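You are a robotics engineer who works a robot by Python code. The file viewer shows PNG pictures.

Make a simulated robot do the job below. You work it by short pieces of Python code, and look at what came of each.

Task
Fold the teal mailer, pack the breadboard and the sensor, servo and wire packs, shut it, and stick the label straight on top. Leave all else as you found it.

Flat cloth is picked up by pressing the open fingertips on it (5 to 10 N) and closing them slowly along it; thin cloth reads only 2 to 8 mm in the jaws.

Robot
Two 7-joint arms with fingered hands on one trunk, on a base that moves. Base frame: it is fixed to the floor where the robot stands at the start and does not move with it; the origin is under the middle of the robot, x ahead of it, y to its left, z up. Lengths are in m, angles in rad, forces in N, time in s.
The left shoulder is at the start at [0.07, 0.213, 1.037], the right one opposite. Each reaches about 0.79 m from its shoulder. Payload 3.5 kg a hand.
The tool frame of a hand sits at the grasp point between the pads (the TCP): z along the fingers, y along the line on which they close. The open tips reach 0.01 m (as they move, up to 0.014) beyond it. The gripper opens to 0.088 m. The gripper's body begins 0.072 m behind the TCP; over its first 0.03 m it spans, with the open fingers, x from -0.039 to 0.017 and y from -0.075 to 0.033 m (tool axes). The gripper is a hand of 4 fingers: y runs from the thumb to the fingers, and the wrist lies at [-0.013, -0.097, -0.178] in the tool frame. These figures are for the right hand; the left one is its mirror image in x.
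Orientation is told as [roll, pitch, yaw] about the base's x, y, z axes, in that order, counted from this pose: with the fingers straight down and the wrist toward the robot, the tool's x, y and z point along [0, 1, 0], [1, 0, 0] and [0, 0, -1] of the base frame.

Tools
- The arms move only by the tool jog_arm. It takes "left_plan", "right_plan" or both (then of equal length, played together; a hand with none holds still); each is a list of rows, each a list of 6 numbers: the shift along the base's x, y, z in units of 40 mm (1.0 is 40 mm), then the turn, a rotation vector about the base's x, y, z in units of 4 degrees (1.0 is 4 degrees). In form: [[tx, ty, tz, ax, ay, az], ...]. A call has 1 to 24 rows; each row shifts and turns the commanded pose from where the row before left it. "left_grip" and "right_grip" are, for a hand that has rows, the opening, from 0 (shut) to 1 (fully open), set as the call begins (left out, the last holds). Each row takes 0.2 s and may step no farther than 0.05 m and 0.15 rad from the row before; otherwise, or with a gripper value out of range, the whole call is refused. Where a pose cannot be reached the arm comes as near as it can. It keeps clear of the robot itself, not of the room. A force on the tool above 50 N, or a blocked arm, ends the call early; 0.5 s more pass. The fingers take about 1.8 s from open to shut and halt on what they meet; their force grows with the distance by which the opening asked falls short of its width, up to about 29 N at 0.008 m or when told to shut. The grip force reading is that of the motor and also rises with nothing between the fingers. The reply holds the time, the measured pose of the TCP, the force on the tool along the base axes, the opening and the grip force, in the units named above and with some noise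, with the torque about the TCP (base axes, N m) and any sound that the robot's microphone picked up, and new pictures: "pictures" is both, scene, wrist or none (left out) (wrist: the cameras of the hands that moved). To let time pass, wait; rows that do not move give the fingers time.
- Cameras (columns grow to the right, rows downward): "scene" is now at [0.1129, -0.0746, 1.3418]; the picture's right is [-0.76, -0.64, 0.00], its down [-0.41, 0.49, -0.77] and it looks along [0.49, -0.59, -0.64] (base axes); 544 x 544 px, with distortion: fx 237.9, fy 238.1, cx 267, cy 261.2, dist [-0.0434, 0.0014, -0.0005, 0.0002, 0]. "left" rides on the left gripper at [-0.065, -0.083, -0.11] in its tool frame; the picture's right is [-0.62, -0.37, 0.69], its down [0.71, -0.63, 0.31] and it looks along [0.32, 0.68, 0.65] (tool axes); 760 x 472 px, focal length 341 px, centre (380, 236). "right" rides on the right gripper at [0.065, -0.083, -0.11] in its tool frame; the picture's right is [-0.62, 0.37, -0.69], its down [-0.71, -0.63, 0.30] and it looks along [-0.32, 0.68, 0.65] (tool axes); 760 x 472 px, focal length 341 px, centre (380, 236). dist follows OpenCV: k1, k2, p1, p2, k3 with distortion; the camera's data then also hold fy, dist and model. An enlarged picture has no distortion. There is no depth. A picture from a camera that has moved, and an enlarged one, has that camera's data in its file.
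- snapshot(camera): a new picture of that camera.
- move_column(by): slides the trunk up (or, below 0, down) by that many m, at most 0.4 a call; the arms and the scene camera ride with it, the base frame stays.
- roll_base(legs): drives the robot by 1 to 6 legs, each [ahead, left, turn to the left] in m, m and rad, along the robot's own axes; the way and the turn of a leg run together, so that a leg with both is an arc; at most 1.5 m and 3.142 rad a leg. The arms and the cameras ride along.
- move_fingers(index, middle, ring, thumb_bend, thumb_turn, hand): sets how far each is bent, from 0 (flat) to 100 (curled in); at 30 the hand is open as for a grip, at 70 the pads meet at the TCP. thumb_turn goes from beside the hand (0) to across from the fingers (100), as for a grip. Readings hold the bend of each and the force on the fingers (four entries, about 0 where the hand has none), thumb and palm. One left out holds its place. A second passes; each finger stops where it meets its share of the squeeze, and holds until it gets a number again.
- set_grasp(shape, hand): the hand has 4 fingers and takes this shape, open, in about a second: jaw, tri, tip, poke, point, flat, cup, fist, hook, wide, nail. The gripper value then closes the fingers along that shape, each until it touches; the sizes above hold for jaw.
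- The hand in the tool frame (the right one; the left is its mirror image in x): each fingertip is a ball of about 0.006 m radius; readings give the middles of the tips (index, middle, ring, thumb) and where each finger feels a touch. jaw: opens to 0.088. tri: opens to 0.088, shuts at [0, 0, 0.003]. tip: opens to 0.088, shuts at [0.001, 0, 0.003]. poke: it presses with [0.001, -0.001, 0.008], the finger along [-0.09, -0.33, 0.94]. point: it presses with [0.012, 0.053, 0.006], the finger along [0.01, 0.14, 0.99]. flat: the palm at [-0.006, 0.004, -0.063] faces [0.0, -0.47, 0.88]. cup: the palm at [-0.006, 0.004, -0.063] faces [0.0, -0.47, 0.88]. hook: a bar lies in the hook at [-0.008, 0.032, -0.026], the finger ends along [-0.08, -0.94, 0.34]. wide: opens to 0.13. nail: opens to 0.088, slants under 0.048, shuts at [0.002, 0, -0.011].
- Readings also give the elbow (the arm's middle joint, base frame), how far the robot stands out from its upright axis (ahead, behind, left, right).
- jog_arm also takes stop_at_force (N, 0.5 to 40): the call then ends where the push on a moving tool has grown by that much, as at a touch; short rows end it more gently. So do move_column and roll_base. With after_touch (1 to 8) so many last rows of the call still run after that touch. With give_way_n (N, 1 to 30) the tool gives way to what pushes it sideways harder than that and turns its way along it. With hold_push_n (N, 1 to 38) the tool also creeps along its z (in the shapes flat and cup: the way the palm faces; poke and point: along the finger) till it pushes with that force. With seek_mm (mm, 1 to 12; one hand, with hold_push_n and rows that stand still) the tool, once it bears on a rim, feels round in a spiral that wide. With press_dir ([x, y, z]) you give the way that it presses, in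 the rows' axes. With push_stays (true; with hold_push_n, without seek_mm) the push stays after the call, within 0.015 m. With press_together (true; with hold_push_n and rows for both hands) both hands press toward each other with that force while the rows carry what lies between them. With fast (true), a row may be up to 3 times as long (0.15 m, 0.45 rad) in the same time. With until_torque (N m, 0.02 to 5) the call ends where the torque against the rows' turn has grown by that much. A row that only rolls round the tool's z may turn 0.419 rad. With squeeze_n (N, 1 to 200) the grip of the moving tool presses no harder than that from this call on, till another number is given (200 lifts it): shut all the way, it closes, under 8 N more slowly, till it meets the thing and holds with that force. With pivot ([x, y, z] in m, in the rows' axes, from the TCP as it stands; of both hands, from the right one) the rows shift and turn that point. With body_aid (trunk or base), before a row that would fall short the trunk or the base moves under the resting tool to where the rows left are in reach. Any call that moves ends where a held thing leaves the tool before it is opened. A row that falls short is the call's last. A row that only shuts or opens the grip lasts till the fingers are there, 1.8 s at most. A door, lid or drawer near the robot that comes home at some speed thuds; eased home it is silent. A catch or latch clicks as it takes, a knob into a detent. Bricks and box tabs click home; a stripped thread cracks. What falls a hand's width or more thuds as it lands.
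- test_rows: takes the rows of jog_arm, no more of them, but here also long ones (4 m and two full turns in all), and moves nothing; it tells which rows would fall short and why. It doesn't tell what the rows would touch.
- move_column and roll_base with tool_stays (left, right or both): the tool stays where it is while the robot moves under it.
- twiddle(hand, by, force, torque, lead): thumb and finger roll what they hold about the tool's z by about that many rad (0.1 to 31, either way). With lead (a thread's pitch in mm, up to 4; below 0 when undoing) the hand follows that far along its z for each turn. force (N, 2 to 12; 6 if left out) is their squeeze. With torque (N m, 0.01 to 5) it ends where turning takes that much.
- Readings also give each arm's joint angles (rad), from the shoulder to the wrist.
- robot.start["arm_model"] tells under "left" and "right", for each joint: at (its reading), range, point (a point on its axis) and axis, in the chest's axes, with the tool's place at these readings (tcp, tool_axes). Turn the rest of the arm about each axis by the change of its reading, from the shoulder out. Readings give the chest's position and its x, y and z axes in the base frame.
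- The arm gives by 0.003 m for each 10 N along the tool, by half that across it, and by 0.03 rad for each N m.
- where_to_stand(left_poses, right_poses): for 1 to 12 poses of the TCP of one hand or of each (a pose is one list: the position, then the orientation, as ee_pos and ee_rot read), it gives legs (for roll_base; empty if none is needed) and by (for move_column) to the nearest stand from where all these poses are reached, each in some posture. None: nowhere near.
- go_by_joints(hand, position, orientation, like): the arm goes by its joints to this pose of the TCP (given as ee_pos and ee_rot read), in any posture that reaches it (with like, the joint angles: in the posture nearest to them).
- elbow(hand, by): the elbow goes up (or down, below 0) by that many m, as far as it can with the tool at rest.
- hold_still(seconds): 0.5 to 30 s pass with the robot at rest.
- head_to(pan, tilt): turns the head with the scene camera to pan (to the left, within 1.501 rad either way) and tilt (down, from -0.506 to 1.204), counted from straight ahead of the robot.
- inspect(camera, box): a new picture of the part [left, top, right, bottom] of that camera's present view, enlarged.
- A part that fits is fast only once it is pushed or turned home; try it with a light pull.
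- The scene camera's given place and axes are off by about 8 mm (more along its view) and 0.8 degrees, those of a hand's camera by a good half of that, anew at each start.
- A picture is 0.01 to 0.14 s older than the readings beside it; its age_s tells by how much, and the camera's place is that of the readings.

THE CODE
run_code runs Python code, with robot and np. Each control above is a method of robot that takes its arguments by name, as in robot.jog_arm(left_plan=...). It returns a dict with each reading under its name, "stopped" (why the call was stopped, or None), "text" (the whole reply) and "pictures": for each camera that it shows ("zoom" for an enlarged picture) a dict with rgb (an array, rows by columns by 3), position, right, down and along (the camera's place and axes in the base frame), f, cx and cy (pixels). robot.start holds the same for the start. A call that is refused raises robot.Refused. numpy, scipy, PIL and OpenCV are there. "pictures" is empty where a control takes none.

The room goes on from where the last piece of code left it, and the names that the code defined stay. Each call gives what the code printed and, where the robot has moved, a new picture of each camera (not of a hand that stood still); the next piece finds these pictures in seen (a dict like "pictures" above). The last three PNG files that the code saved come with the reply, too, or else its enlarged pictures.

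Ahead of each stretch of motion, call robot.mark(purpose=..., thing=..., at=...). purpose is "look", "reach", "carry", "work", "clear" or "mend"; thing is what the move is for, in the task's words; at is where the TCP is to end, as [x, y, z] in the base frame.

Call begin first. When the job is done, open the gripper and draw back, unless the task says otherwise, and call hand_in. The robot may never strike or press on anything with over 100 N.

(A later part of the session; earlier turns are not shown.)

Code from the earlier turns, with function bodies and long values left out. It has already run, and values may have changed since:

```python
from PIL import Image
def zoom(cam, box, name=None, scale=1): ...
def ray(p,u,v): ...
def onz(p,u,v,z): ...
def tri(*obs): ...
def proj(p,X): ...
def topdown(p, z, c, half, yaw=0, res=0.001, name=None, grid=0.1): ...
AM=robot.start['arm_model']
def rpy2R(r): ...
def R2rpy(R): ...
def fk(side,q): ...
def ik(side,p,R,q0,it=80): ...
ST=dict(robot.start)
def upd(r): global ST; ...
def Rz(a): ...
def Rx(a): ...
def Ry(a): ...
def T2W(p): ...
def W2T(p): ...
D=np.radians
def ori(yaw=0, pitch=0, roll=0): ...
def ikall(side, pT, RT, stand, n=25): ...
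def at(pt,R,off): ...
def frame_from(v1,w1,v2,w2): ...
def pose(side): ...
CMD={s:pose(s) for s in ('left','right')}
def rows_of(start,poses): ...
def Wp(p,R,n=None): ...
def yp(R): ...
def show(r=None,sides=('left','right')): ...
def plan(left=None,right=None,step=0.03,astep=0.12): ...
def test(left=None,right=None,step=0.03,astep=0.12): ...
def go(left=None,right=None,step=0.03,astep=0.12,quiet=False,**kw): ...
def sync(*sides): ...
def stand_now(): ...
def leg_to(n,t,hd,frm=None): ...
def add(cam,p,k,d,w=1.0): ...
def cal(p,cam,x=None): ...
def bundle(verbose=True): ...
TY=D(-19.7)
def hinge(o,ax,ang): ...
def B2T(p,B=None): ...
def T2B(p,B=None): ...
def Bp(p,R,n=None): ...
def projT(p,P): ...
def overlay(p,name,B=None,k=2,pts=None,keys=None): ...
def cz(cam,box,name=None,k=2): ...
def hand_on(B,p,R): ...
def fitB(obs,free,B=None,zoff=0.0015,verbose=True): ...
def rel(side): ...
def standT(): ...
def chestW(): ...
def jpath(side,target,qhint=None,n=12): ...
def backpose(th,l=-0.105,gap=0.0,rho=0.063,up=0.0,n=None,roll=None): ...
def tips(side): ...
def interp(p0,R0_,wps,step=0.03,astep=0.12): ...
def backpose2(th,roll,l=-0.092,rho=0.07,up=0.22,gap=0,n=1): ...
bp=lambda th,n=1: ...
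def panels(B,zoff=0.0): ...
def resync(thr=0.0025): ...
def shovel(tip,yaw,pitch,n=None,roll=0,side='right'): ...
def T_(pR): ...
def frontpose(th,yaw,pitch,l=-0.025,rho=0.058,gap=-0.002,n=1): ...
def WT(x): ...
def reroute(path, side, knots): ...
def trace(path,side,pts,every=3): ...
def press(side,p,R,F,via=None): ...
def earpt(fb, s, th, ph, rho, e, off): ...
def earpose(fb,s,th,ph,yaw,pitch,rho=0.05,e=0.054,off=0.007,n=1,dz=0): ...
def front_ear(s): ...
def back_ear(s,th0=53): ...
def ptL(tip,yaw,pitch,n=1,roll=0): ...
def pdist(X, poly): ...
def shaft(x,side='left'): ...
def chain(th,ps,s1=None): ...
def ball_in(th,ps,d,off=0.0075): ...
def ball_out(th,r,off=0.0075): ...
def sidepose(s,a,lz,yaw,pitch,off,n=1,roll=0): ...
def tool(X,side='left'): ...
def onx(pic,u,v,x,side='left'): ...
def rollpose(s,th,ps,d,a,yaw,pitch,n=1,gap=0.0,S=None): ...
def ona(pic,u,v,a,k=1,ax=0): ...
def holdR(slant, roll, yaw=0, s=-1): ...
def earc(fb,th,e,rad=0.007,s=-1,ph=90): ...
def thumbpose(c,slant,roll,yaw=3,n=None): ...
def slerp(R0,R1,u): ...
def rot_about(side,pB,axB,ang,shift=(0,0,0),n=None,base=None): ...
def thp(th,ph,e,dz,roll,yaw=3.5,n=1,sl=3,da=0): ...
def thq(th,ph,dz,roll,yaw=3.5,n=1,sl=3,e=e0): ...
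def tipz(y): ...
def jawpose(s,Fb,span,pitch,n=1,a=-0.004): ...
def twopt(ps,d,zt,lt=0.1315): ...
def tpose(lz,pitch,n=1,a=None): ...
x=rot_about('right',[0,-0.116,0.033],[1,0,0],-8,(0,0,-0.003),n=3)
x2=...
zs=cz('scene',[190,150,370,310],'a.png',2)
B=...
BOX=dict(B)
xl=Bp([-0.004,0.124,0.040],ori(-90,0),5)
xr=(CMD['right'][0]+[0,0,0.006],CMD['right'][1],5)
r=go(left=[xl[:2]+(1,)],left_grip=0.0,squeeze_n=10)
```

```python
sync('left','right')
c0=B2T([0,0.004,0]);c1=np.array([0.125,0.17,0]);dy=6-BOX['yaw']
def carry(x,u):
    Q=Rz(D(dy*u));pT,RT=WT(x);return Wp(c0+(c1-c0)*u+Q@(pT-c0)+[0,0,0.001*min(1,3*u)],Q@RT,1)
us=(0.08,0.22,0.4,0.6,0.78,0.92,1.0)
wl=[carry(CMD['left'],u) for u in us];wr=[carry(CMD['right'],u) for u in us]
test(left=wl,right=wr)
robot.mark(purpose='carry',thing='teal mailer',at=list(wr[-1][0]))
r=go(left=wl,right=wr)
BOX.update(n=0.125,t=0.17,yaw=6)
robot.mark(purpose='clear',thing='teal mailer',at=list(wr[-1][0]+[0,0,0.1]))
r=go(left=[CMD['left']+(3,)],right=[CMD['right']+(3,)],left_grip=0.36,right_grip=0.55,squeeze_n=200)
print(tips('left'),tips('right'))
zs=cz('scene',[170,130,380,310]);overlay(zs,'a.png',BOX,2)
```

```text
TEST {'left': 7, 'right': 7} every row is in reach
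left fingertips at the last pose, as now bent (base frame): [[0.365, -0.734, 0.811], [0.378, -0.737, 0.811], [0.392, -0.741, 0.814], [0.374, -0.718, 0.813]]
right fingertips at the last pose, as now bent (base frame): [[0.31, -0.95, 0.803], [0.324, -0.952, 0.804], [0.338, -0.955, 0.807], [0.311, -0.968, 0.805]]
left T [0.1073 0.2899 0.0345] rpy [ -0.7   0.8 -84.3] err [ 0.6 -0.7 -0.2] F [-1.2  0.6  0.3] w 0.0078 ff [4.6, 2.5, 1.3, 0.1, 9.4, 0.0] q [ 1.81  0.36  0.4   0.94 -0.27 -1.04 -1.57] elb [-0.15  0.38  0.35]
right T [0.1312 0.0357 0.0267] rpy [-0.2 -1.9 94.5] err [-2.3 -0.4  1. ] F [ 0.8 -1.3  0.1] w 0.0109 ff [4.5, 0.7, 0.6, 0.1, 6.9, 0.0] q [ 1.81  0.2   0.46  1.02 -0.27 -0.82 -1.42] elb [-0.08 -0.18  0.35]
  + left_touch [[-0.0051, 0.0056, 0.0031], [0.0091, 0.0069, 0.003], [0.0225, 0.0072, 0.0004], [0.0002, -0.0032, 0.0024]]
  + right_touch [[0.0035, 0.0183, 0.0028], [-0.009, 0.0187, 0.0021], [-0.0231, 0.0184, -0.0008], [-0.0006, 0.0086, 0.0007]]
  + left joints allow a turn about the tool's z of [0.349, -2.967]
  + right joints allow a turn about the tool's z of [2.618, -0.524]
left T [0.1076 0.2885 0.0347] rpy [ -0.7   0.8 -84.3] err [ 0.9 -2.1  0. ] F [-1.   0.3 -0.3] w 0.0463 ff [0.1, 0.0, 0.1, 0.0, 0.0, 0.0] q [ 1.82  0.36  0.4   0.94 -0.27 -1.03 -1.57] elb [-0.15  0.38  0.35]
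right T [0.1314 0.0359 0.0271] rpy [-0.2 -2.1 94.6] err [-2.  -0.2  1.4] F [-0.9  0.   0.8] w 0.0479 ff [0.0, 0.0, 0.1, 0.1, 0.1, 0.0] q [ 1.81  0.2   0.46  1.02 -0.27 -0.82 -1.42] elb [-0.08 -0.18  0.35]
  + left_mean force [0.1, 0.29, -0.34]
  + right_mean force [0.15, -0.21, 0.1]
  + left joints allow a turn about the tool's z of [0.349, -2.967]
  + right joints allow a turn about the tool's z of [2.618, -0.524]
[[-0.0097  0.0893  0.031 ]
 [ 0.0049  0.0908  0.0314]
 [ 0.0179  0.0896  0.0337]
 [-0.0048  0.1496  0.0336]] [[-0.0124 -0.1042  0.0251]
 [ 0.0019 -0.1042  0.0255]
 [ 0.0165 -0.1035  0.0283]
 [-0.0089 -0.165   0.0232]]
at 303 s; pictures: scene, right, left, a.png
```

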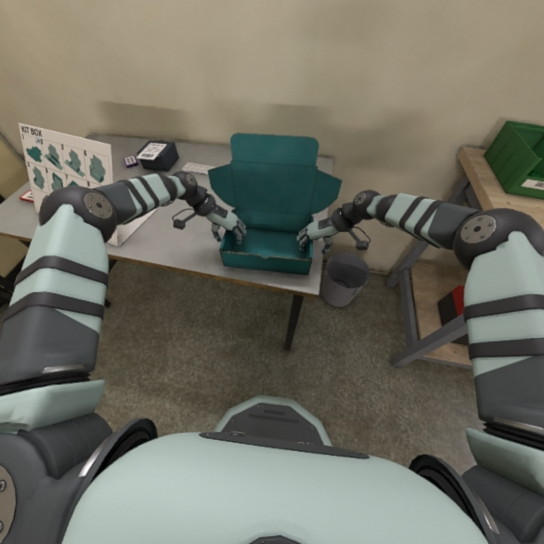

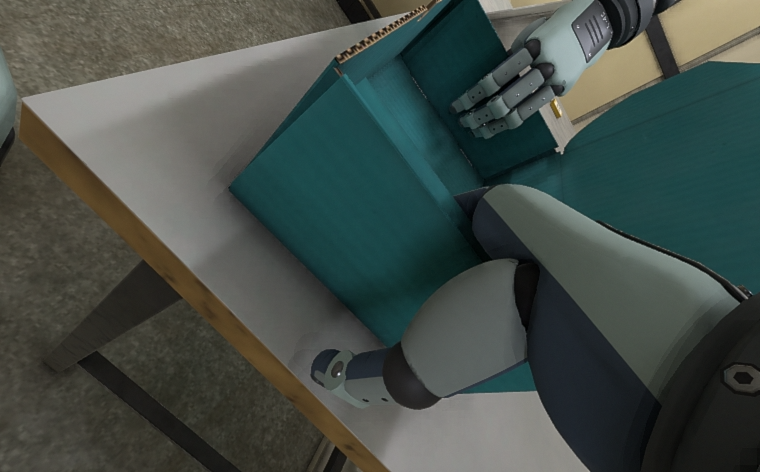

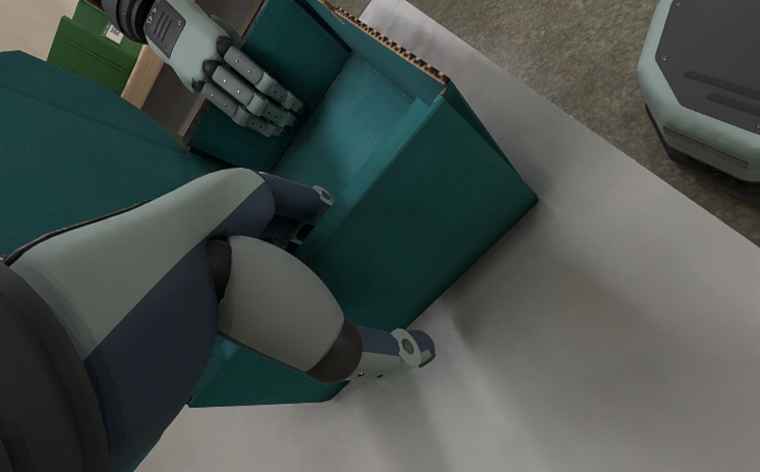

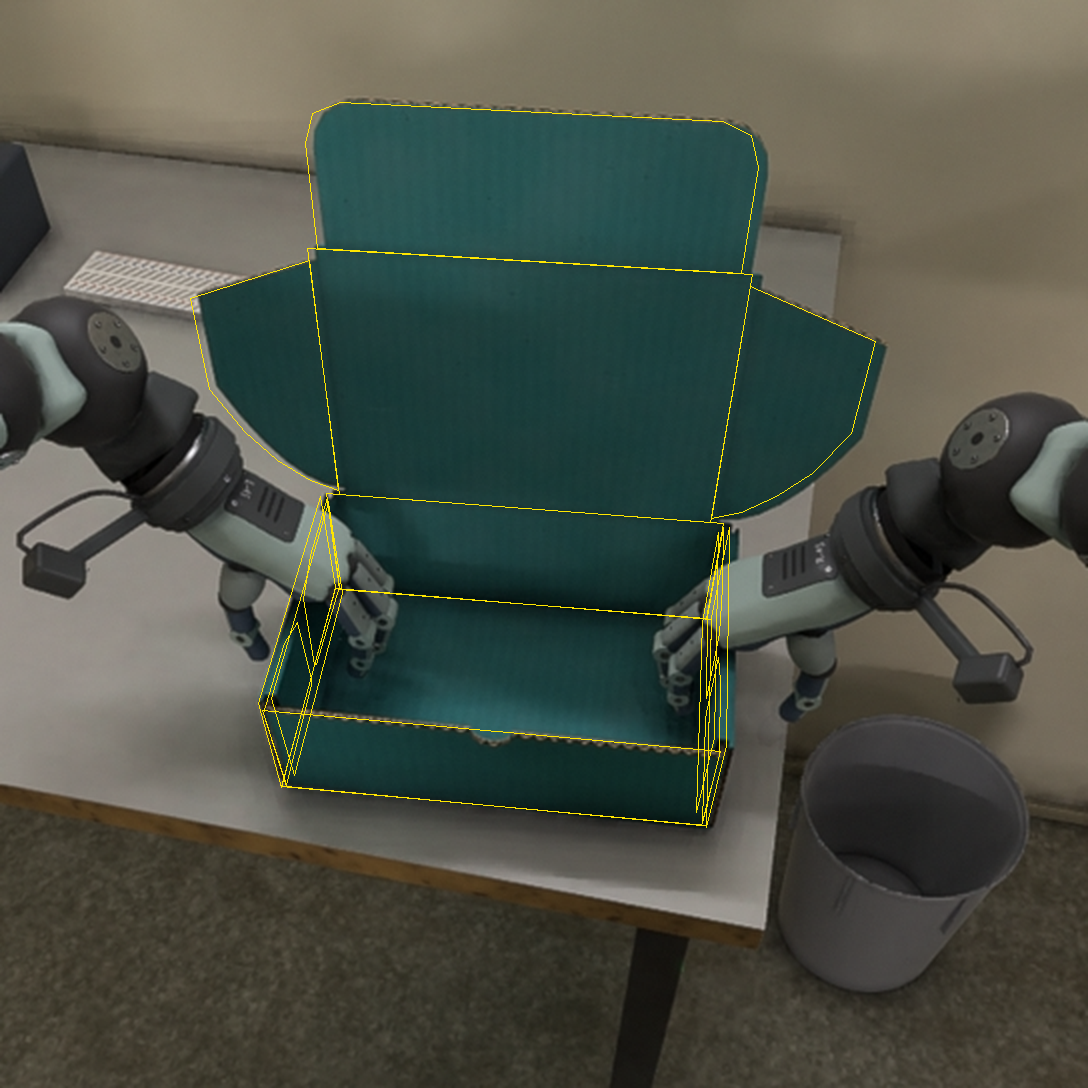

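```python
BOX.update(t=0.167)
print('start in T',W2T([0,0,0]),'chest',robot.start['chest position'],ST['chest position'])
for s in ('left',):
    t,R,P=fk(s,np.array(AM[s]['at']))[:3];print(np.round(P,3),np.round(t,3))
zs=cz('scene',[0,90,240,330],'a.png',2)
```

```text
start in T [-0.4877  0.8458 -0.7795] chest [0.0019, -0.0021, 1.0366] [-0.2453, -0.7638, 1.0886]
[[ 0.068  0.148 -0.   ]
 [ 0.068  0.215 -0.   ]
 [ 0.128  0.205  0.064]
 [ 0.278  0.157  0.2  ]
 [ 0.401 -0.024  0.156]
 [ 0.459 -0.023  0.112]
 [ 0.492 -0.024  0.069]] [ 0.556 -0.037 -0.065]
at 303 s; pictures: a.png
```

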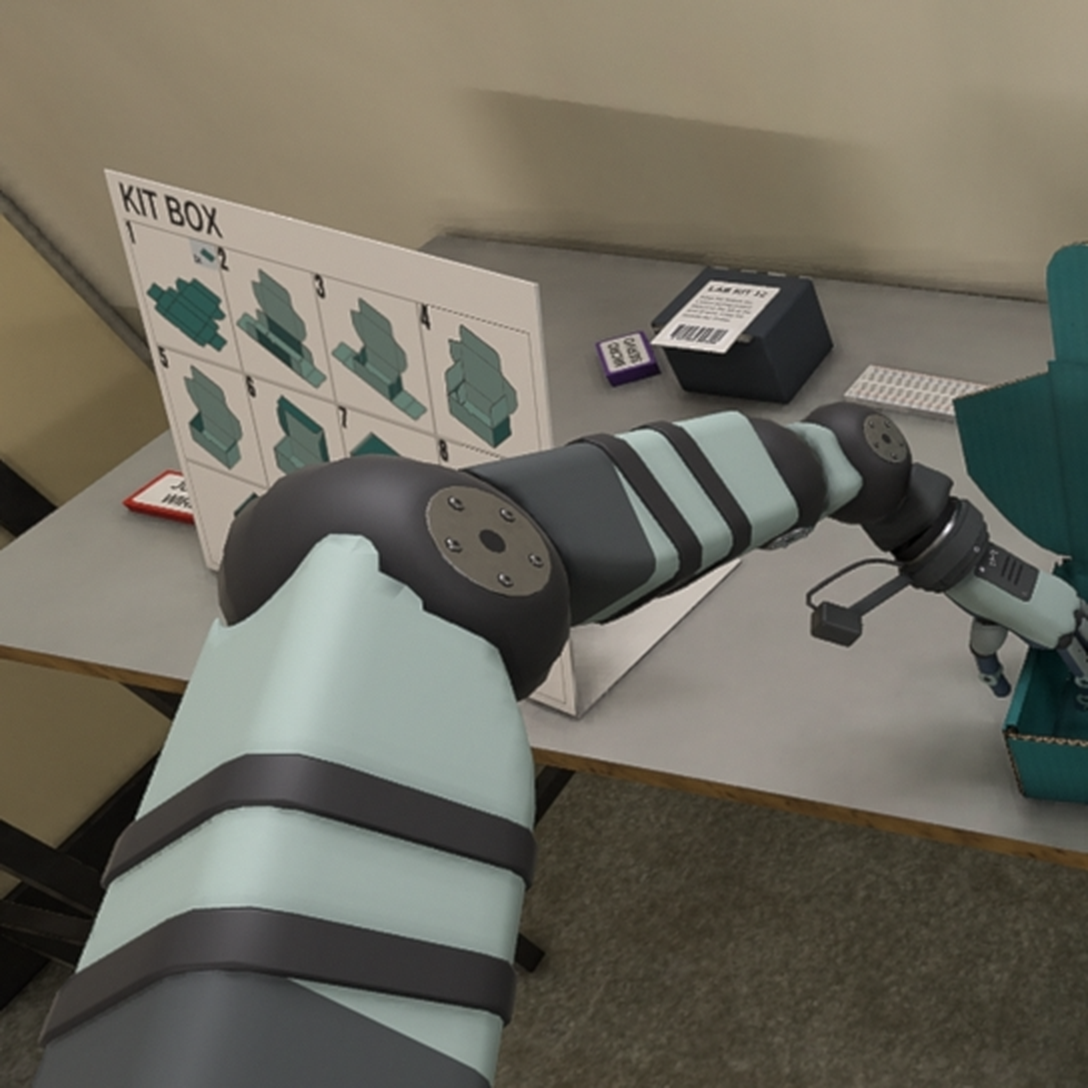

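```python
def onT(pic,u,v,z,k=1): return W2T(onz(pic,u/k,v/k,0.7795+z))
for nm,uv,z in (('servo',(627,350),0.015),('servo corners',(597,341),0.015),('',(643,331),0.015),('',(658,362),0.015),('',(610,374),0.015),('disp front right',(785,403),0),('disp back right',(834,345),0),('disp fl',(686,391),0),('wire near',(125,503),0.012),('bb',(846,393),0.009),('bb',(868,366),0.009),('guide br',(578,716),0),('guide bl',(207,568),0),('guide tr',(540,283),0.27),('guide tl',(105,169),0.27),('table far left',(443,234),0)):
    print(nm,np.round(onT(zs,*uv,z,2),3))
sc=cal(robot.snapshot(camera='scene')['pictures']['scene'],'scene')
pc,Rc=chestW()
for v in (432,):
    for dz in (0.1,0.05,0,-0.1,-0.2): print(dz,np.round(Rc.T@(onz(sc,285,v,pc[2]+dz)-pc),3))
def W6(p,R): 
    x=Wp(p,R);return list(map(float,x[0]))+list(map(float,R2rpy(x[1])))
for nm,l,r_ in (('servo L',[W6((0.47,0.85,0.01),ori(0,0))],None),('bb R',None,[W6((0.47,0.51,0.01),ori(0,0))]),('far',None,[W6((0.62,0.51,0.01),ori(0,0))]),('farther',None,[W6((0.68,0.51,0.01),ori(0,-10))])):
    kw={}
    if l: kw['left_poses']=l
    if r_: kw['right_poses']=r_
    q=robot.where_to_stand(**kw);print(nm,q['text'])
    n0,t0,h0=stand_now();P=np.array([n0,t0]);h=D(h0)
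    for a,b,th in (q.get('legs') or []):
        V=np.eye(2) if abs(th)<1e-6 else np.array([[np.sin(th),-(1-np.cos(th))],[1-np.cos(th),np.sin(th)]])/th
        P=P+Rz(h)[:2,:2]@V@np.array([a,b]);h+=th
    print('  ->',np.round(P,3),np.degrees(h))
```

```text
servo [0.48  0.869 0.015]
servo corners [0.489 0.91  0.015]
 [0.516 0.873 0.015]
 [0.466 0.825 0.015]
 [0.436 0.862 0.015]
disp front right [0.447 0.678 0.   ]
disp back right [0.556 0.675 0.   ]
disp fl [0.445 0.788 0.   ]
wire near [0.162 1.187 0.012]
bb [0.464 0.615 0.009]
bb [0.513 0.614 0.009]
guide br [0.034 0.645 0.   ]
guide bl [0.114 1.064 0.   ]
guide tr [0.174 0.604 0.27 ]
guide tl [0.252 1.015 0.27 ]
table far left [0.686 1.259 0.   ]
0.1 [ 0.136 -0.002  0.101]
0.05 [ 0.136 -0.005  0.051]
0 [ 0.136 -0.007  0.001]
-0.1 [ 0.135 -0.013 -0.099]
-0.2 [ 0.135 -0.018 -0.199]
servo L legs: [[0.45, 0.3, 0.0]]
by: 0.0
  -> [-0.049  0.387] 6.235491814425654
bb R legs: [[0.45, 0.3, 0.0]]
by: 0.0
  -> [-0.049  0.387] 6.235491814425654
far legs: [[0.45, 0.3, 0.0], [0.0, 0.0, 0.524]]
by: 0.0
  -> [-0.049  0.387] 36.258480279280796
farther legs: [[0.45, 0.45, 0.0], [0.0, 0.0, 0.524]]
by: -0.1
  -> [-0.066  0.537] 36.258480279280796
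at 303 s; pictures: scene
```

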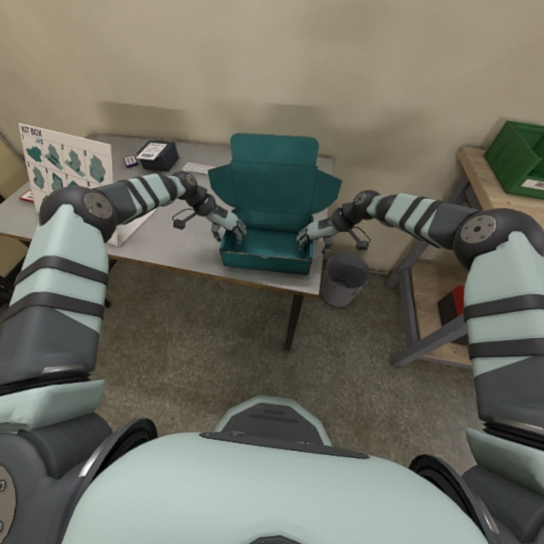

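```python
GUIDE=np.array([[0.034,0.645,0],[0.114,1.064,0],[0.252,1.015,0.27],[0.174,0.604,0.27]])
GUIDE[2]=GUIDE[3]+GUIDE[1]-GUIDE[0]
def links(side,q,stand):
    Rc=Rz(D(stand[2]));pc=np.array([stand[0],stand[1],stand[3]]);t,R,P,_=fk(side,q)
    m=np.array([-1,1,1]) if side=='left' else 1
    return [Rc@x+pc for x in (P[1],P[3],P[5],P[6],t+R@(np.array([-0.005,0,-0.06])*m),t+R@(np.array([0.065,-0.083,-0.11])*m))]
def clear(side,q,stand,polys=None):
    L=links(side,q,stand);out=9
    for (a,b),rad in (((0,1),0.055),((1,2),0.048),((2,3),0.042),((3,4),0.04),((3,5),0.02)):
        X=L[a]+np.outer(np.linspace(0,1,10),L[b]-L[a])
        for pg in (polys or [GUIDE]): out=min(out,pdist(X,pg).min()-rad)
    return out
def best(side,p,R,stand,n=8,polys=None):
    s=ikall(side,p,R,stand,n);s=[(round(clear(side,q,stand,polys),3),round(float(m),2),round(float(q[3]),2),np.round(e,2).tolist()) for m,q,e in s if m>0.1]
    return sorted(s,key=lambda x:-x[0])[:1]+sorted(s,key=lambda x:-x[1])[:1]
import time;t0=time.time()
for stand in ((-0.18,0.62,0,0.38),(-0.18,0.62,0,0.43),(-0.18,0.62,0,0.48),(-0.19,0.42,10,0.40),(-0.19,0.52,5,0.43)):
    for yw,pt in ((37,10),(37,-10),(0,10),(0,25),(-53,10)):
        print(stand,yw,pt,best('left',(0.478,0.868,0.01),ori(yw,pt),stand,5))
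print(time.time()-t0)
```

```text
(-0.18, 0.62, 0, 0.38) 37 10 [(np.float64(-0.004), 0.49, 1.01, [0.18, 0.85, 0.37]), (np.float64(-0.04), 0.68, 1.04, [0.14, 0.94, 0.26])]
(-0.18, 0.62, 0, 0.38) 37 -10 [(np.float64(0.003), 0.5, 0.65, [0.18, 0.85, 0.35]), (np.float64(0.003), 0.5, 0.65, [0.18, 0.85, 0.35])]
(-0.18, 0.62, 0, 0.38) 0 10 [(np.float64(-0.002), 0.45, 1.25, [0.18, 0.85, 0.41]), (np.float64(-0.022), 0.81, 1.25, [0.17, 0.94, 0.39])]
(-0.18, 0.62, 0, 0.38) 0 25 [(np.float64(-0.035), 0.56, 1.35, [0.06, 1.01, 0.22]), (np.float64(-0.042), 0.96, 1.34, [0.15, 0.98, 0.35])]
(-0.18, 0.62, 0, 0.38) -53 10 [(np.float64(-0.035), 0.22, 0.25, [0.15, 0.93, 0.27]), (np.float64(-0.043), 0.46, 0.49, [0.15, 0.94, 0.3])]
(-0.18, 0.62, 0, 0.43) 37 10 [(np.float64(-0.005), 0.44, 0.81, [0.18, 0.83, 0.37]), (np.float64(-0.046), 0.7, 0.91, [0.13, 0.92, 0.28])]
(-0.18, 0.62, 0, 0.43) 37 -10 [(np.float64(0.011), 0.35, 0.6, [0.18, 0.82, 0.37]), (np.float64(0.011), 0.35, 0.6, [0.18, 0.82, 0.37])]
(-0.18, 0.62, 0, 0.43) 0 10 [(np.float64(-0.017), 0.74, 1.08, [0.17, 0.92, 0.4]), (np.float64(-0.017), 0.74, 1.08, [0.17, 0.92, 0.4])]
(-0.18, 0.62, 0, 0.43) 0 25 [(np.float64(-0.028), 0.28, 1.17, [0.18, 0.81, 0.38]), (np.float64(-0.035), 1.04, 1.16, [0.11, 0.99, 0.31])]
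(-0.18, 0.62, 0, 0.43) -53 10 []
(-0.18, 0.62, 0, 0.48) 37 10 [(np.float64(-0.022), 0.36, 0.43, [0.16, 0.81, 0.35]), (np.float64(-0.023), 0.38, 0.42, [0.16, 0.82, 0.35])]
(-0.18, 0.62, 0, 0.48) 37 -10 []
(-0.18, 0.62, 0, 0.48) 0 10 [(np.float64(-0.008), 0.41, 0.84, [0.17, 0.84, 0.4]), (np.float64(-0.026), 0.76, 0.85, [0.16, 0.92, 0.39])]
(-0.18, 0.62, 0, 0.48) 0 25 [(np.float64(-0.041), 0.52, 0.91, [0.17, 0.87, 0.38]), (np.float64(-0.047), 0.63, 0.91, [0.16, 0.9, 0.38])]
(-0.18, 0.62, 0, 0.48) -53 10 []
(-0.19, 0.42, 10, 0.4) 37 10 []
(-0.19, 0.42, 10, 0.4) 37 -10 []
(-0.19, 0.42, 10, 0.4) 0 10 []
(-0.19, 0.42, 10, 0.4) 0 25 []
(-0.19, 0.42, 10, 0.4) -53 10 []
(-0.19, 0.52, 5, 0.43) 37 10 [(np.float64(-0.031), 0.42, 0.52, [0.14, 0.77, 0.34]), (np.float64(-0.036), 0.43, 0.47, [0.14, 0.77, 0.34])]
(-0.19, 0.52, 5, 0.43) 37 -10 []
(-0.19, 0.52, 5, 0.43) 0 10 [(np.float64(-0.045), 0.63, 0.67, [0.11, 0.86, 0.34]), (np.float64(-0.047), 0.64, 0.67, [0.12, 0.85, 0.35])]
(-0.19, 0.52, 5, 0.43) 0 25 [(np.float64(-0.034), 0.76, 0.79, [0.1, 0.88, 0.33]), (np.float64(-0.034), 0.76, 0.79, [0.1, 0.88, 0.33])]
(-0.19, 0.52, 5, 0.43) -53 10 []
6.056118011474609
at 303 s; pictures: none, as the robot has not moved
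```

```python
import time
s=robot.snapshot(camera='scene')['pictures']['scene']
Image.fromarray(s['rgb']).resize((1088,1088),Image.LANCZOS).save('s.png')
print(GUIDE); show()
```

```text
[[0.034 0.645 0.   ]
 [0.114 1.064 0.   ]
 [0.254 1.023 0.27 ]
 [0.174 0.604 0.27 ]]
left T [0.1076 0.2885 0.0347] rpy [ -0.7   0.8 -84.3] err [ 0.9 -2.1  0. ] F [-1.   0.3 -0.3] w 0.0463 ff [0.1, 0.0, 0.1, 0.0, 0.0, 0.0] q [ 1.82  0.36  0.4   0.94 -0.27 -1.03 -1.57] elb [-0.15  0.38  0.35]
right T [0.1314 0.0359 0.0271] rpy [-0.2 -2.1 94.6] err [-2.  -0.2  1.4] F [-0.9  0.   0.8] w 0.0479 ff [0.0, 0.0, 0.1, 0.1, 0.1, 0.0] q [ 1.81  0.2   0.46  1.02 -0.27 -0.82 -1.42] elb [-0.08 -0.18  0.35]
at 303 s; pictures: s.png
```

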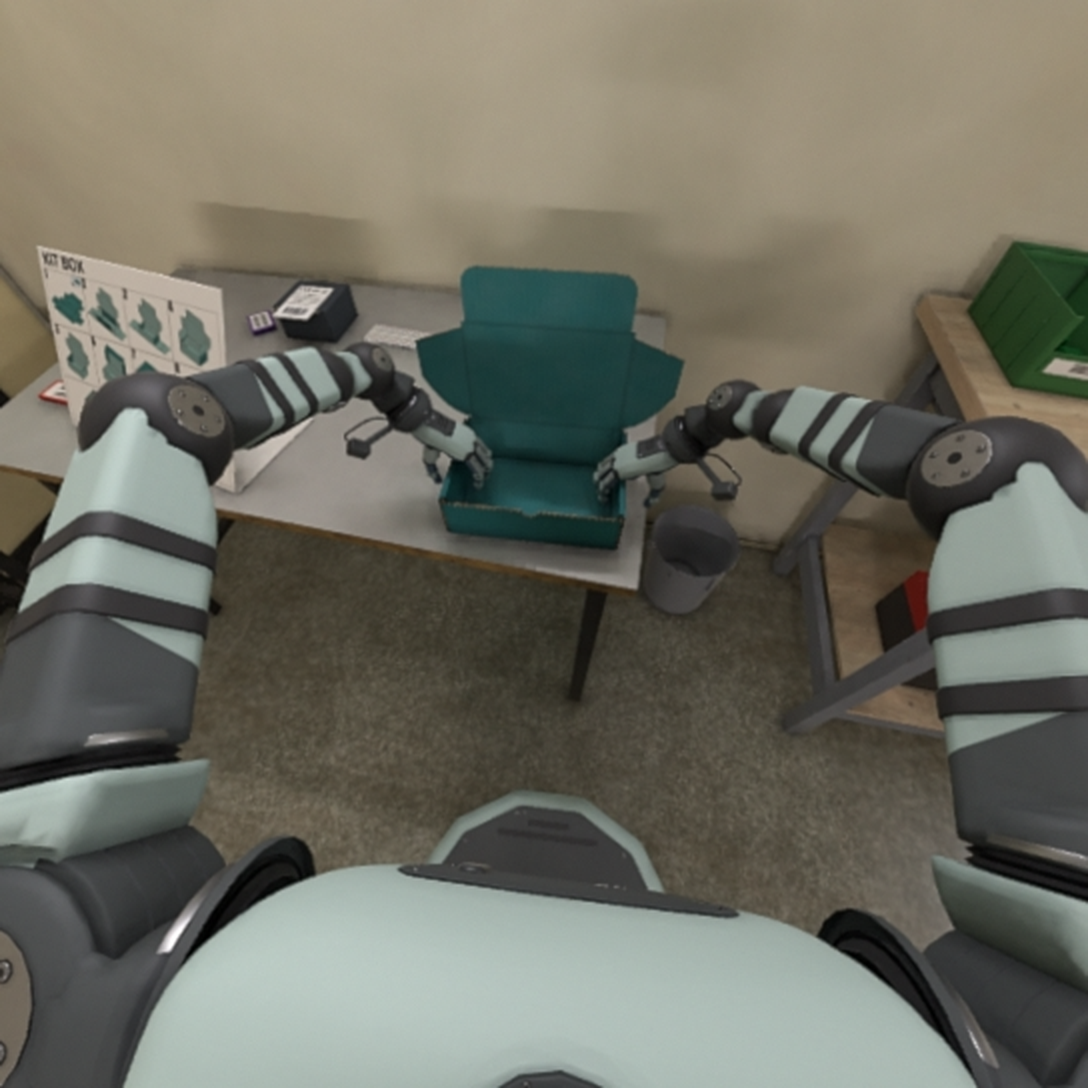

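```python
L=robot.snapshot(camera='left')['pictures']['left'];Rr=robot.snapshot(camera='right')['pictures']['right']
Image.fromarray(np.vstack([L['rgb'],Rr['rgb']])).save('lr.png')
print([ (k,ST[k]) for k in ST if 'stands' in k or 'chest' in k or 'column' in k])
print(robot.start['text'][:3000])
```

```text
[('stands out', [0.652, 0.265, 0.375, 0.327]), ('chest position', [-0.2453, -0.7638, 1.0886]), ('chest axes', [[0.9722, -0.2341, -0.0044], [0.2341, 0.9722, -0.0004], [0.0044, -0.0007, 1.0]])]
time_s: 0.0
left_ee_pos: [0.5609, -0.0413, 0.9693]
left_ee_rot: [0.001, 0.001, 0.001]
left_contact_force: [-0.7, -0.3, -0.1]
left_moment: [0.01, 0.03, -0.01]
left_width: 0.0876
left_finger_force: 0.1
left_shape: jaw
left_bend: [30.0, 30.0, 30.0, 30.0, 97.0]
left_finger forces: [0.0, 0.0, 0.0, 0.0, 0.0, 0.0]
left_fingertips: [[-0.0049, 0.0492, 0.0018], [0.0093, 0.0504, 0.0031], [0.0234, 0.0496, -0.0005], [-0.0008, -0.0499, 0.0007]]
left_joint angles: [2.386, -0.119, 0.967, 1.37, 0.983, -0.281, -0.047]
left_elbow: [0.284, 0.1548, 1.2352]
right_ee_pos: [0.2135, -0.6436, 0.9418]
right_ee_rot: [0.002, 0.002, 0.0]
right_contact_force: [-0.1, -0.4, 0.3]
right_moment: [0.01, 0.02, 0.01]
right_width: 0.0877
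right_finger_force: 0.0
right_shape: jaw
right_bend: [30.0, 30.0, 30.0, 30.0, 97.0]
right_finger forces: [0.0, 0.1, 0.0, 0.0, 0.0, 0.0]
right_fingertips: [[0.0048, 0.0489, 0.0014], [-0.0089, 0.0501, 0.0023], [-0.0224, 0.0499, -0.0002], [0.0, -0.0499, 0.0006]]
right_joint angles: [2.951, 0.712, -1.726, 1.433, -1.274, -0.578, -0.707]
right_elbow: [0.1053, -0.4285, 1.2389]
trunk travel left (down, up): [-0.6, 0.24]
robot x, y, heading: [-0.0012, -0.0044, 0.005]
stands out: [0.625, 0.265, 0.269, 0.706]
chest position: [0.0019, -0.0021, 1.0366]
chest axes: [[1.0, 0.0, -0.0021], [0.0, 1.0, 0.0024], [0.0021, -0.0024, 1.0]]
head pan, tilt: [-0.871, 0.691]
at 303 s; pictures: lr.png
```

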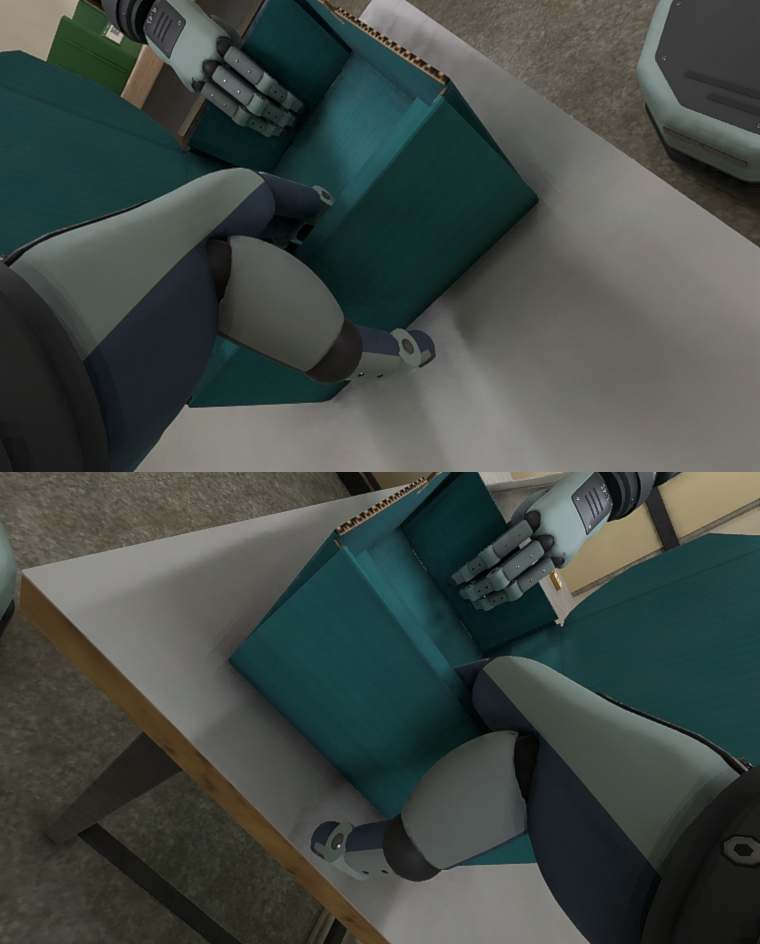

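```python
res=[]
t0=time.time()
pS=np.array([0.478,0.868,0.016])
for st in [(n,t,h,z) for n in (-0.2,) for t in (0.45,0.52,0.6) for h in (20,35,50) for z in (0.25,0.31)]:
    for yaw,pit in ((43,0),(43,12),(43,22)):
        b=best('right',pS,ori(yaw,pit),st,6)
        if b: res.append((b[0][0],st,yaw,pit,b))
print(time.time()-t0)
for r in sorted(res,key=lambda x:-x[0])[:20]: print(r)
```

```text
14.771918773651123
(np.float64(0.094), (-0.2, 0.52, 35, 0.25), 43, 22, [(np.float64(0.094), 0.36, 0.92, [0.23, 0.5, 0.15]), (np.float64(0.083), 0.72, 0.91, [0.25, 0.5, 0.21])])
(np.float64(0.089), (-0.2, 0.52, 50, 0.31), 43, 22, [(np.float64(0.089), 0.33, 1.23, [0.27, 0.48, 0.18]), (np.float64(0.066), 1.08, 1.24, [0.29, 0.52, 0.3])])
(np.float64(0.08), (-0.2, 0.45, 50, 0.25), 43, 22, [(np.float64(0.08), 0.89, 0.97, [0.27, 0.5, 0.25]), (np.float64(0.08), 0.89, 0.97, [0.27, 0.5, 0.25])])
(np.float64(0.08), (-0.2, 0.6, 35, 0.25), 43, 22, [(np.float64(0.08), 0.49, 1.29, [0.26, 0.49, 0.15]), (np.float64(0.08), 0.49, 1.29, [0.26, 0.49, 0.15])])
(np.float64(0.07), (-0.2, 0.6, 35, 0.31), 43, 22, [(np.float64(0.07), 0.51, 1.2, [0.24, 0.49, 0.18]), (np.float64(0.07), 0.51, 1.2, [0.24, 0.49, 0.18])])
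(np.float64(0.063), (-0.2, 0.52, 35, 0.31), 43, 22, [(np.float64(0.063), 0.66, 0.78, [0.23, 0.51, 0.23]), (np.float64(0.063), 0.66, 0.78, [0.23, 0.51, 0.23])])
(np.float64(0.061), (-0.2, 0.6, 20, 0.25), 43, 22, [(np.float64(0.061), 0.52, 0.84, [0.21, 0.52, 0.18]), (np.float64(0.061), 0.52, 0.84, [0.21, 0.52, 0.18])])
(np.float64(0.054), (-0.2, 0.6, 35, 0.25), 43, 12, [(np.float64(0.054), 0.46, 1.08, [0.26, 0.52, 0.18]), (np.float64(0.016), 0.7, 1.18, [0.24, 0.57, 0.33])])
(np.float64(0.045), (-0.2, 0.52, 50, 0.25), 43, 22, [(np.float64(0.045), 0.92, 1.35, [0.27, 0.54, 0.33]), (np.float64(0.045), 0.92, 1.35, [0.27, 0.54, 0.33])])
(np.float64(0.044), (-0.2, 0.6, 50, 0.31), 43, 0, [(np.float64(0.044), 0.46, 1.24, [0.21, 0.72, 0.39]), (np.float64(0.041), 0.71, 1.27, [0.25, 0.66, 0.4])])
(np.float64(0.043), (-0.2, 0.6, 50, 0.31), 43, 12, [(np.float64(0.043), 0.76, 1.44, [0.25, 0.65, 0.4]), (np.float64(0.043), 0.76, 1.44, [0.25, 0.65, 0.4])])
(np.float64(0.042), (-0.2, 0.6, 50, 0.31), 43, 22, [(np.float64(0.042), 0.57, 1.51, [0.23, 0.69, 0.39]), (np.float64(0.039), 0.99, 1.52, [0.3, 0.53, 0.32])])
(np.float64(0.032), (-0.2, 0.52, 35, 0.25), 43, 12, [(np.float64(0.032), 0.51, 0.55, [0.22, 0.55, 0.23]), (np.float64(0.032), 0.51, 0.55, [0.22, 0.55, 0.23])])
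(np.float64(0.031), (-0.2, 0.52, 50, 0.25), 43, 12, [(np.float64(0.031), 0.83, 1.21, [0.26, 0.57, 0.33]), (np.float64(0.031), 0.83, 1.21, [0.26, 0.57, 0.33])])
(np.float64(0.03), (-0.2, 0.45, 50, 0.31), 43, 22, [(np.float64(0.03), 0.6, 0.87, [0.23, 0.56, 0.32]), (np.float64(0.03), 0.6, 0.87, [0.23, 0.56, 0.32])])
(np.float64(0.03), (-0.2, 0.6, 35, 0.31), 43, 12, [(np.float64(0.03), 0.34, 1.1, [0.21, 0.65, 0.36]), (np.float64(0.03), 0.34, 1.1, [0.21, 0.65, 0.36])])
(np.float64(0.022), (-0.2, 0.52, 50, 0.31), 43, 0, [(np.float64(0.022), 0.69, 0.88, [0.24, 0.61, 0.34]), (np.float64(0.022), 0.69, 0.88, [0.24, 0.61, 0.34])])
(np.float64(0.021), (-0.2, 0.6, 20, 0.31), 43, 22, [(np.float64(0.021), 0.45, 0.72, [0.2, 0.54, 0.25]), (np.float64(0.021), 0.45, 0.72, [0.2, 0.54, 0.25])])
(np.float64(0.021), (-0.2, 0.6, 50, 0.25), 43, 12, [(np.float64(0.021), 0.96, 1.49, [0.29, 0.54, 0.32]), (np.float64(0.021), 0.96, 1.49, [0.29, 0.54, 0.32])])
(np.float64(0.02), (-0.2, 0.52, 50, 0.31), 43, 12, [(np.float64(0.02), 0.38, 1.12, [0.2, 0.66, 0.36]), (np.float64(0.02), 0.38, 1.12, [0.2, 0.66, 0.36])])
at 303 s; pictures: none, as the robot has not moved
```

```python
res=[]
for st in [(n,t,h,z) for n in (-0.2,) for t in (0.55,0.62,0.7) for h in (40,55,70) for z in (0.36,0.42,0.48)]:
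    for yaw,pit in ((43,0),):
        b=best('right',pS,ori(yaw,pit),st,6)
        if b: res.append((b[1][0],st,yaw,pit,b))
for r in sorted(res,key=lambda x:-x[0])[:14]: print(r)
res=[]
for st in [(n,t,h,z) for n in (-0.2,) for t in (0.85,0.95,1.05) for h in (-30,-50,-70) for z in (0.36,0.42,0.48)]:
    for yaw,pit in ((-47,0),):
        b=best('left',pS,ori(yaw,pit),st,6)
        if b: res.append((b[1][0],st,yaw,pit,b))
print()
for r in sorted(res,key=lambda x:-x[0])[:14]: print(r)
print(np.round(AM['right']['range'],2))
```

```text
(np.float64(0.124), (-0.2, 0.7, 70, 0.48), 43, 0, [(np.float64(0.124), 1.18, 1.34, [0.32, 0.68, 0.45]), (np.float64(0.124), 1.18, 1.34, [0.32, 0.68, 0.45])])
(np.float64(0.116), (-0.2, 0.7, 55, 0.48), 43, 0, [(np.float64(0.116), 1.15, 1.19, [0.3, 0.68, 0.44]), (np.float64(0.116), 1.15, 1.19, [0.3, 0.68, 0.44])])
(np.float64(0.108), (-0.2, 0.62, 70, 0.48), 43, 0, [(np.float64(0.108), 1.14, 1.18, [0.29, 0.73, 0.45]), (np.float64(0.108), 1.14, 1.18, [0.29, 0.73, 0.45])])
(np.float64(0.104), (-0.2, 0.62, 70, 0.42), 43, 0, [(np.float64(0.112), 1.09, 1.38, [0.3, 0.72, 0.45]), (np.float64(0.104), 1.13, 1.38, [0.29, 0.74, 0.45])])
(np.float64(0.1), (-0.2, 0.7, 55, 0.42), 43, 0, [(np.float64(0.1), 1.13, 1.39, [0.31, 0.65, 0.43]), (np.float64(0.1), 1.13, 1.39, [0.31, 0.65, 0.43])])
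(np.float64(0.099), (-0.2, 0.55, 70, 0.42), 43, 0, [(np.float64(0.099), 1.16, 1.19, [0.29, 0.66, 0.43]), (np.float64(0.099), 1.16, 1.19, [0.29, 0.66, 0.43])])
(np.float64(0.093), (-0.2, 0.55, 70, 0.48), 43, 0, [(np.float64(0.093), 0.92, 0.96, [0.27, 0.7, 0.43]), (np.float64(0.093), 0.92, 0.96, [0.27, 0.7, 0.43])])
(np.float64(0.09), (-0.2, 0.62, 55, 0.42), 43, 0, [(np.float64(0.101), 0.98, 1.18, [0.28, 0.67, 0.43]), (np.float64(0.09), 1.14, 1.18, [0.3, 0.63, 0.41])])
(np.float64(0.088), (-0.2, 0.62, 55, 0.48), 43, 0, [(np.float64(0.088), 0.79, 0.94, [0.26, 0.71, 0.43]), (np.float64(0.088), 0.79, 0.94, [0.26, 0.71, 0.43])])
(np.float64(0.085), (-0.2, 0.7, 70, 0.42), 43, 0, [(np.float64(0.116), 0.98, 1.51, [0.31, 0.76, 0.46]), (np.float64(0.085), 1.0, 1.52, [0.31, 0.62, 0.4])])
(np.float64(0.084), (-0.2, 0.62, 70, 0.36), 43, 0, [(np.float64(0.084), 0.94, 1.51, [0.27, 0.76, 0.44]), (np.float64(0.084), 0.94, 1.51, [0.27, 0.76, 0.44])])
(np.float64(0.079), (-0.2, 0.55, 55, 0.42), 43, 0, [(np.float64(0.079), 0.75, 0.89, [0.25, 0.66, 0.4]), (np.float64(0.079), 0.75, 0.89, [0.25, 0.66, 0.4])])
(np.float64(0.076), (-0.2, 0.7, 40, 0.48), 43, 0, [(np.float64(0.076), 0.6, 0.87, [0.24, 0.72, 0.42]), (np.float64(0.076), 0.6, 0.87, [0.24, 0.72, 0.42])])
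(np.float64(0.075), (-0.2, 0.55, 70, 0.36), 43, 0, [(np.float64(0.075), 0.89, 1.33, [0.25, 0.72, 0.42]), (np.float64(0.075), 0.89, 1.33, [0.25, 0.72, 0.42])])

(np.float64(0.087), (-0.2, 0.85, -70, 0.36), -47, 0, [(np.float64(0.087), 0.56, 1.62, [0.3, 0.91, 0.45]), (np.float64(0.087), 0.56, 1.62, [0.3, 0.91, 0.45])])
(np.float64(0.087), (-0.2, 0.85, -70, 0.48), -47, 0, [(np.float64(0.087), 0.88, 1.3, [0.31, 0.95, 0.46]), (np.float64(0.087), 0.88, 1.3, [0.31, 0.95, 0.46])])
(np.float64(0.085), (-0.2, 1.05, -70, 0.42), -47, 0, [(np.float64(0.085), 1.02, 1.48, [0.31, 0.97, 0.46]), (np.float64(0.085), 1.02, 1.48, [0.31, 0.97, 0.46])])
(np.float64(0.085), (-0.2, 1.05, -70, 0.48), -47, 0, [(np.float64(0.085), 1.2, 1.31, [0.32, 1.04, 0.46]), (np.float64(0.085), 1.2, 1.31, [0.32, 1.04, 0.46])])
(np.float64(0.079), (-0.2, 1.05, -70, 0.36), -47, 0, [(np.float64(0.079), 0.69, 1.63, [0.3, 1.0, 0.45]), (np.float64(0.079), 0.69, 1.63, [0.3, 1.0, 0.45])])
(np.float64(0.077), (-0.2, 0.95, -70, 0.48), -47, 0, [(np.float64(0.077), 1.02, 1.39, [0.31, 1.04, 0.45]), (np.float64(0.077), 1.02, 1.39, [0.31, 1.04, 0.45])])
(np.float64(0.076), (-0.2, 0.85, -70, 0.42), -47, 0, [(np.float64(0.076), 0.76, 1.52, [0.29, 0.99, 0.45]), (np.float64(0.076), 0.76, 1.52, [0.29, 0.99, 0.45])])
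(np.float64(0.074), (-0.2, 0.95, -50, 0.48), -47, 0, [(np.float64(0.074), 1.22, 1.26, [0.3, 1.05, 0.45]), (np.float64(0.074), 1.22, 1.26, [0.3, 1.05, 0.45])])
(np.float64(0.073), (-0.2, 0.85, -50, 0.48), -47, 0, [(np.float64(0.073), 1.19, 1.3, [0.29, 1.01, 0.45]), (np.float64(0.073), 1.19, 1.3, [0.29, 1.01, 0.45])])
(np.float64(0.066), (-0.2, 0.95, -50, 0.42), -47, 0, [(np.float64(0.067), 1.06, 1.45, [0.3, 1.08, 0.43]), (np.float64(0.066), 1.06, 1.45, [0.3, 1.08, 0.43])])
(np.float64(0.063), (-0.2, 1.05, -50, 0.42), -47, 0, [(np.float64(0.065), 1.17, 1.28, [0.3, 1.09, 0.42]), (np.float64(0.063), 1.21, 1.27, [0.3, 1.12, 0.4])])
(np.float64(0.063), (-0.2, 1.05, -50, 0.48), -47, 0, [(np.float64(0.064), 1.02, 1.07, [0.29, 1.06, 0.44]), (np.float64(0.063), 1.03, 1.07, [0.29, 1.07, 0.43])])
(np.float64(0.062), (-0.2, 1.05, -50, 0.36), -47, 0, [(np.float64(0.064), 0.81, 1.37, [0.3, 1.17, 0.32]), (np.float64(0.062), 1.07, 1.42, [0.3, 1.12, 0.4])])
(np.float64(0.055), (-0.2, 0.95, -50, 0.36), -47, 0, [(np.float64(0.056), 0.88, 1.59, [0.29, 1.12, 0.4]), (np.float64(0.055), 0.91, 1.58, [0.29, 1.12, 0.39])])
[[-1.15  2.97]
 [-0.4   2.57]
 [-2.57  2.57]
 [ 0.03  2.51]
 [-1.47  1.47]
 [-2.01  2.01]
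 [-3.    3.  ]]
at 303 s; pictures: none, as the robot has not moved
```

```python
Pn=panels(BOX);LID=[Pn[k] for k in ('lid','flL','flR','tuck') if k in Pn];print(Pn.keys())
for st in [(-0.24,0.65,60,0.45),(-0.24,0.68,65,0.45),(-0.24,0.62,65,0.45)]:
    print(st,best('right',pS,ori(43,0),st,8),best('right',pS+[0,0,0.3],ori(43,0),st,8))
pBB=np.array([0.49,0.53,0.014])
for st in [(-0.24,t,h,0.45) for t in (0.3,0.38,0.45) for h in (-15,-30,-45)]:
    a=best('left',pBB,ori(0),st,6);b=best('left',B2T([0.018,0,0.016]),ori(6),st,6,LID);c=best('right',B2T([-0.04,-0.04,0.018]),ori(96),st,6,LID)
    print(st,'\n  ',a[-1:],b[-1:],c[-1:])
```

```text
dict_keys(['base', 'f', 'b', 'lid', 'tuck', 'efL', 'ebL', 'flL', 'oL', 'iL', 'efR', 'ebR', 'flR', 'oR', 'iR'])
(-0.24, 0.65, 60, 0.45) [(np.float64(0.089), 0.98, 1.01, [0.26, 0.67, 0.42]), (np.float64(0.089), 0.98, 1.01, [0.26, 0.67, 0.42])] [(np.float64(0.195), 0.66, 1.38, [0.17, 0.75, 0.63]), (np.float64(0.195), 0.66, 1.38, [0.17, 0.75, 0.63])]
(-0.24, 0.68, 65, 0.45) [(np.float64(0.09), 1.1, 1.13, [0.26, 0.74, 0.44]), (np.float64(0.09), 1.1, 1.13, [0.26, 0.74, 0.44])] [(np.float64(0.195), 0.56, 1.5, [0.18, 0.77, 0.64]), (np.float64(0.195), 0.56, 1.5, [0.18, 0.77, 0.64])]
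(-0.24, 0.62, 65, 0.45) [(np.float64(0.09), 0.96, 1.0, [0.27, 0.65, 0.41]), (np.float64(0.09), 0.96, 1.0, [0.27, 0.65, 0.41])] [(np.float64(0.195), 0.64, 1.38, [0.17, 0.74, 0.63]), (np.float64(0.195), 0.64, 1.38, [0.17, 0.74, 0.63])]
(-0.24, 0.3, -15, 0.45) 
   [(np.float64(0.051), 0.62, 0.66, [0.16, 0.54, 0.38])] [(np.float64(0.027), 0.3, 1.65, [0.06, 0.46, 0.22])] [(np.float64(0.073), 0.74, 1.71, [0.0, -0.11, 0.43])]
(-0.24, 0.3, -30, 0.45) 
   [(np.float64(0.08), 1.0, 1.03, [0.2, 0.56, 0.42])] [(np.float64(0.027), 0.15, 1.81, [0.05, 0.45, 0.18])] [(np.float64(0.073), 0.57, 1.45, [-0.05, -0.09, 0.41])]
(-0.24, 0.3, -45, 0.45) 
   [(np.float64(0.157), 0.82, 1.1, [0.22, 0.35, 0.32])] [(np.float64(0.027), 0.24, 1.97, [0.13, 0.16, 0.44])] [(np.float64(0.073), 0.15, 1.15, [-0.08, -0.03, 0.41])]
(-0.24, 0.38, -15, 0.45) 
   [(np.float64(0.043), 0.64, 0.67, [0.17, 0.57, 0.38])] [(np.float64(0.027), 0.3, 1.32, [0.04, 0.47, 0.22])] [(np.float64(0.073), 0.57, 1.63, [-0.03, -0.06, 0.44])]
(-0.24, 0.38, -30, 0.45) 
   [(np.float64(0.081), 1.05, 1.08, [0.22, 0.59, 0.42])] [(np.float64(0.027), 0.23, 1.56, [0.08, 0.46, 0.21])] [(np.float64(0.073), 0.2, 1.24, [-0.01, 0.06, 0.44])]
(-0.24, 0.38, -45, 0.45) 
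   [(np.float64(0.129), 1.24, 1.27, [0.26, 0.51, 0.45])] [(np.float64(0.027), 0.19, 1.68, [0.11, 0.23, 0.44])] []
(-0.24, 0.45, -15, 0.45) 
   [(np.float64(0.028), 0.47, 0.56, [0.16, 0.58, 0.37])] [] [(np.float64(0.073), 0.52, 1.39, [0.03, 0.09, 0.45])]
(-0.24, 0.45, -30, 0.45) 
   [(np.float64(0.08), 1.0, 1.05, [0.22, 0.61, 0.42])] [(np.float64(0.027), 0.28, 1.14, [0.07, 0.45, 0.24])] [(np.float64(0.073), 0.38, 1.04, [-0.03, 0.09, 0.42])]
(-0.24, 0.45, -45, 0.45) 
   [(np.float64(0.103), 1.22, 1.29, [0.25, 0.62, 0.44])] [(np.float64(0.027), 0.15, 1.41, [0.12, 0.43, 0.23])] [(np.float64(0.073), 0.23, 0.41, [-0.11, 0.1, 0.34])]
at 303 s; pictures: none, as the robot has not moved
```

```python
def rel(x,y,z,yaw=0,st=None,pitch=0,n=None):
    st=st or stand_now();p=Rz(D(st[2]))@np.array([x,y,0])+np.array([st[0],st[1],z]);return Wp(p,ori(st[2]+yaw,pitch),n)
wl=rel(0.40,0.22,0.36,-15);wr=rel(0.40,-0.22,0.36,0)
robot.mark(purpose='clear',thing='mailer',at=list(map(float,wl[0])))
r=upd(robot.move_column(by=0.14));sync();show(r)
t=test(left=[wl],right=[wr])
```

```text
left T [0.108  0.2905 0.1737] rpy [ -0.7   0.8 -84.3] err [0. 0. 0.] F [0.3 0.  0.5] w 0.0463 ff [0.0, 0.0, 0.0, 0.0, 0.1, 0.0] q [ 1.82  0.36  0.4   0.95 -0.27 -1.03 -1.56] elb [-0.15  0.38  0.49]
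right T [0.1315 0.0353 0.166 ] rpy [-0.1 -2.1 94.6] err [0. 0. 0.] F [-0.7  1.   0.3] w 0.0479 ff [0.1, 0.1, 0.0, 0.0, 0.0, 0.0] q [ 1.81  0.2   0.47  1.03 -0.27 -0.82 -1.42] elb [-0.08 -0.18  0.49]
TEST {'left': 13, 'right': 13} every row is in reach
left fingertips at the last pose, as now bent (base frame): [[0.213, -0.665, 1.137], [0.22, -0.652, 1.137], [0.226, -0.641, 1.14], [0.163, -0.632, 1.138]]
right fingertips at the last pose, as now bent (base frame): [[0.119, -1.076, 1.136], [0.116, -1.089, 1.136], [0.113, -1.103, 1.139], [0.059, -1.066, 1.137]]
at 305 s; pictures: scene, right, left
```

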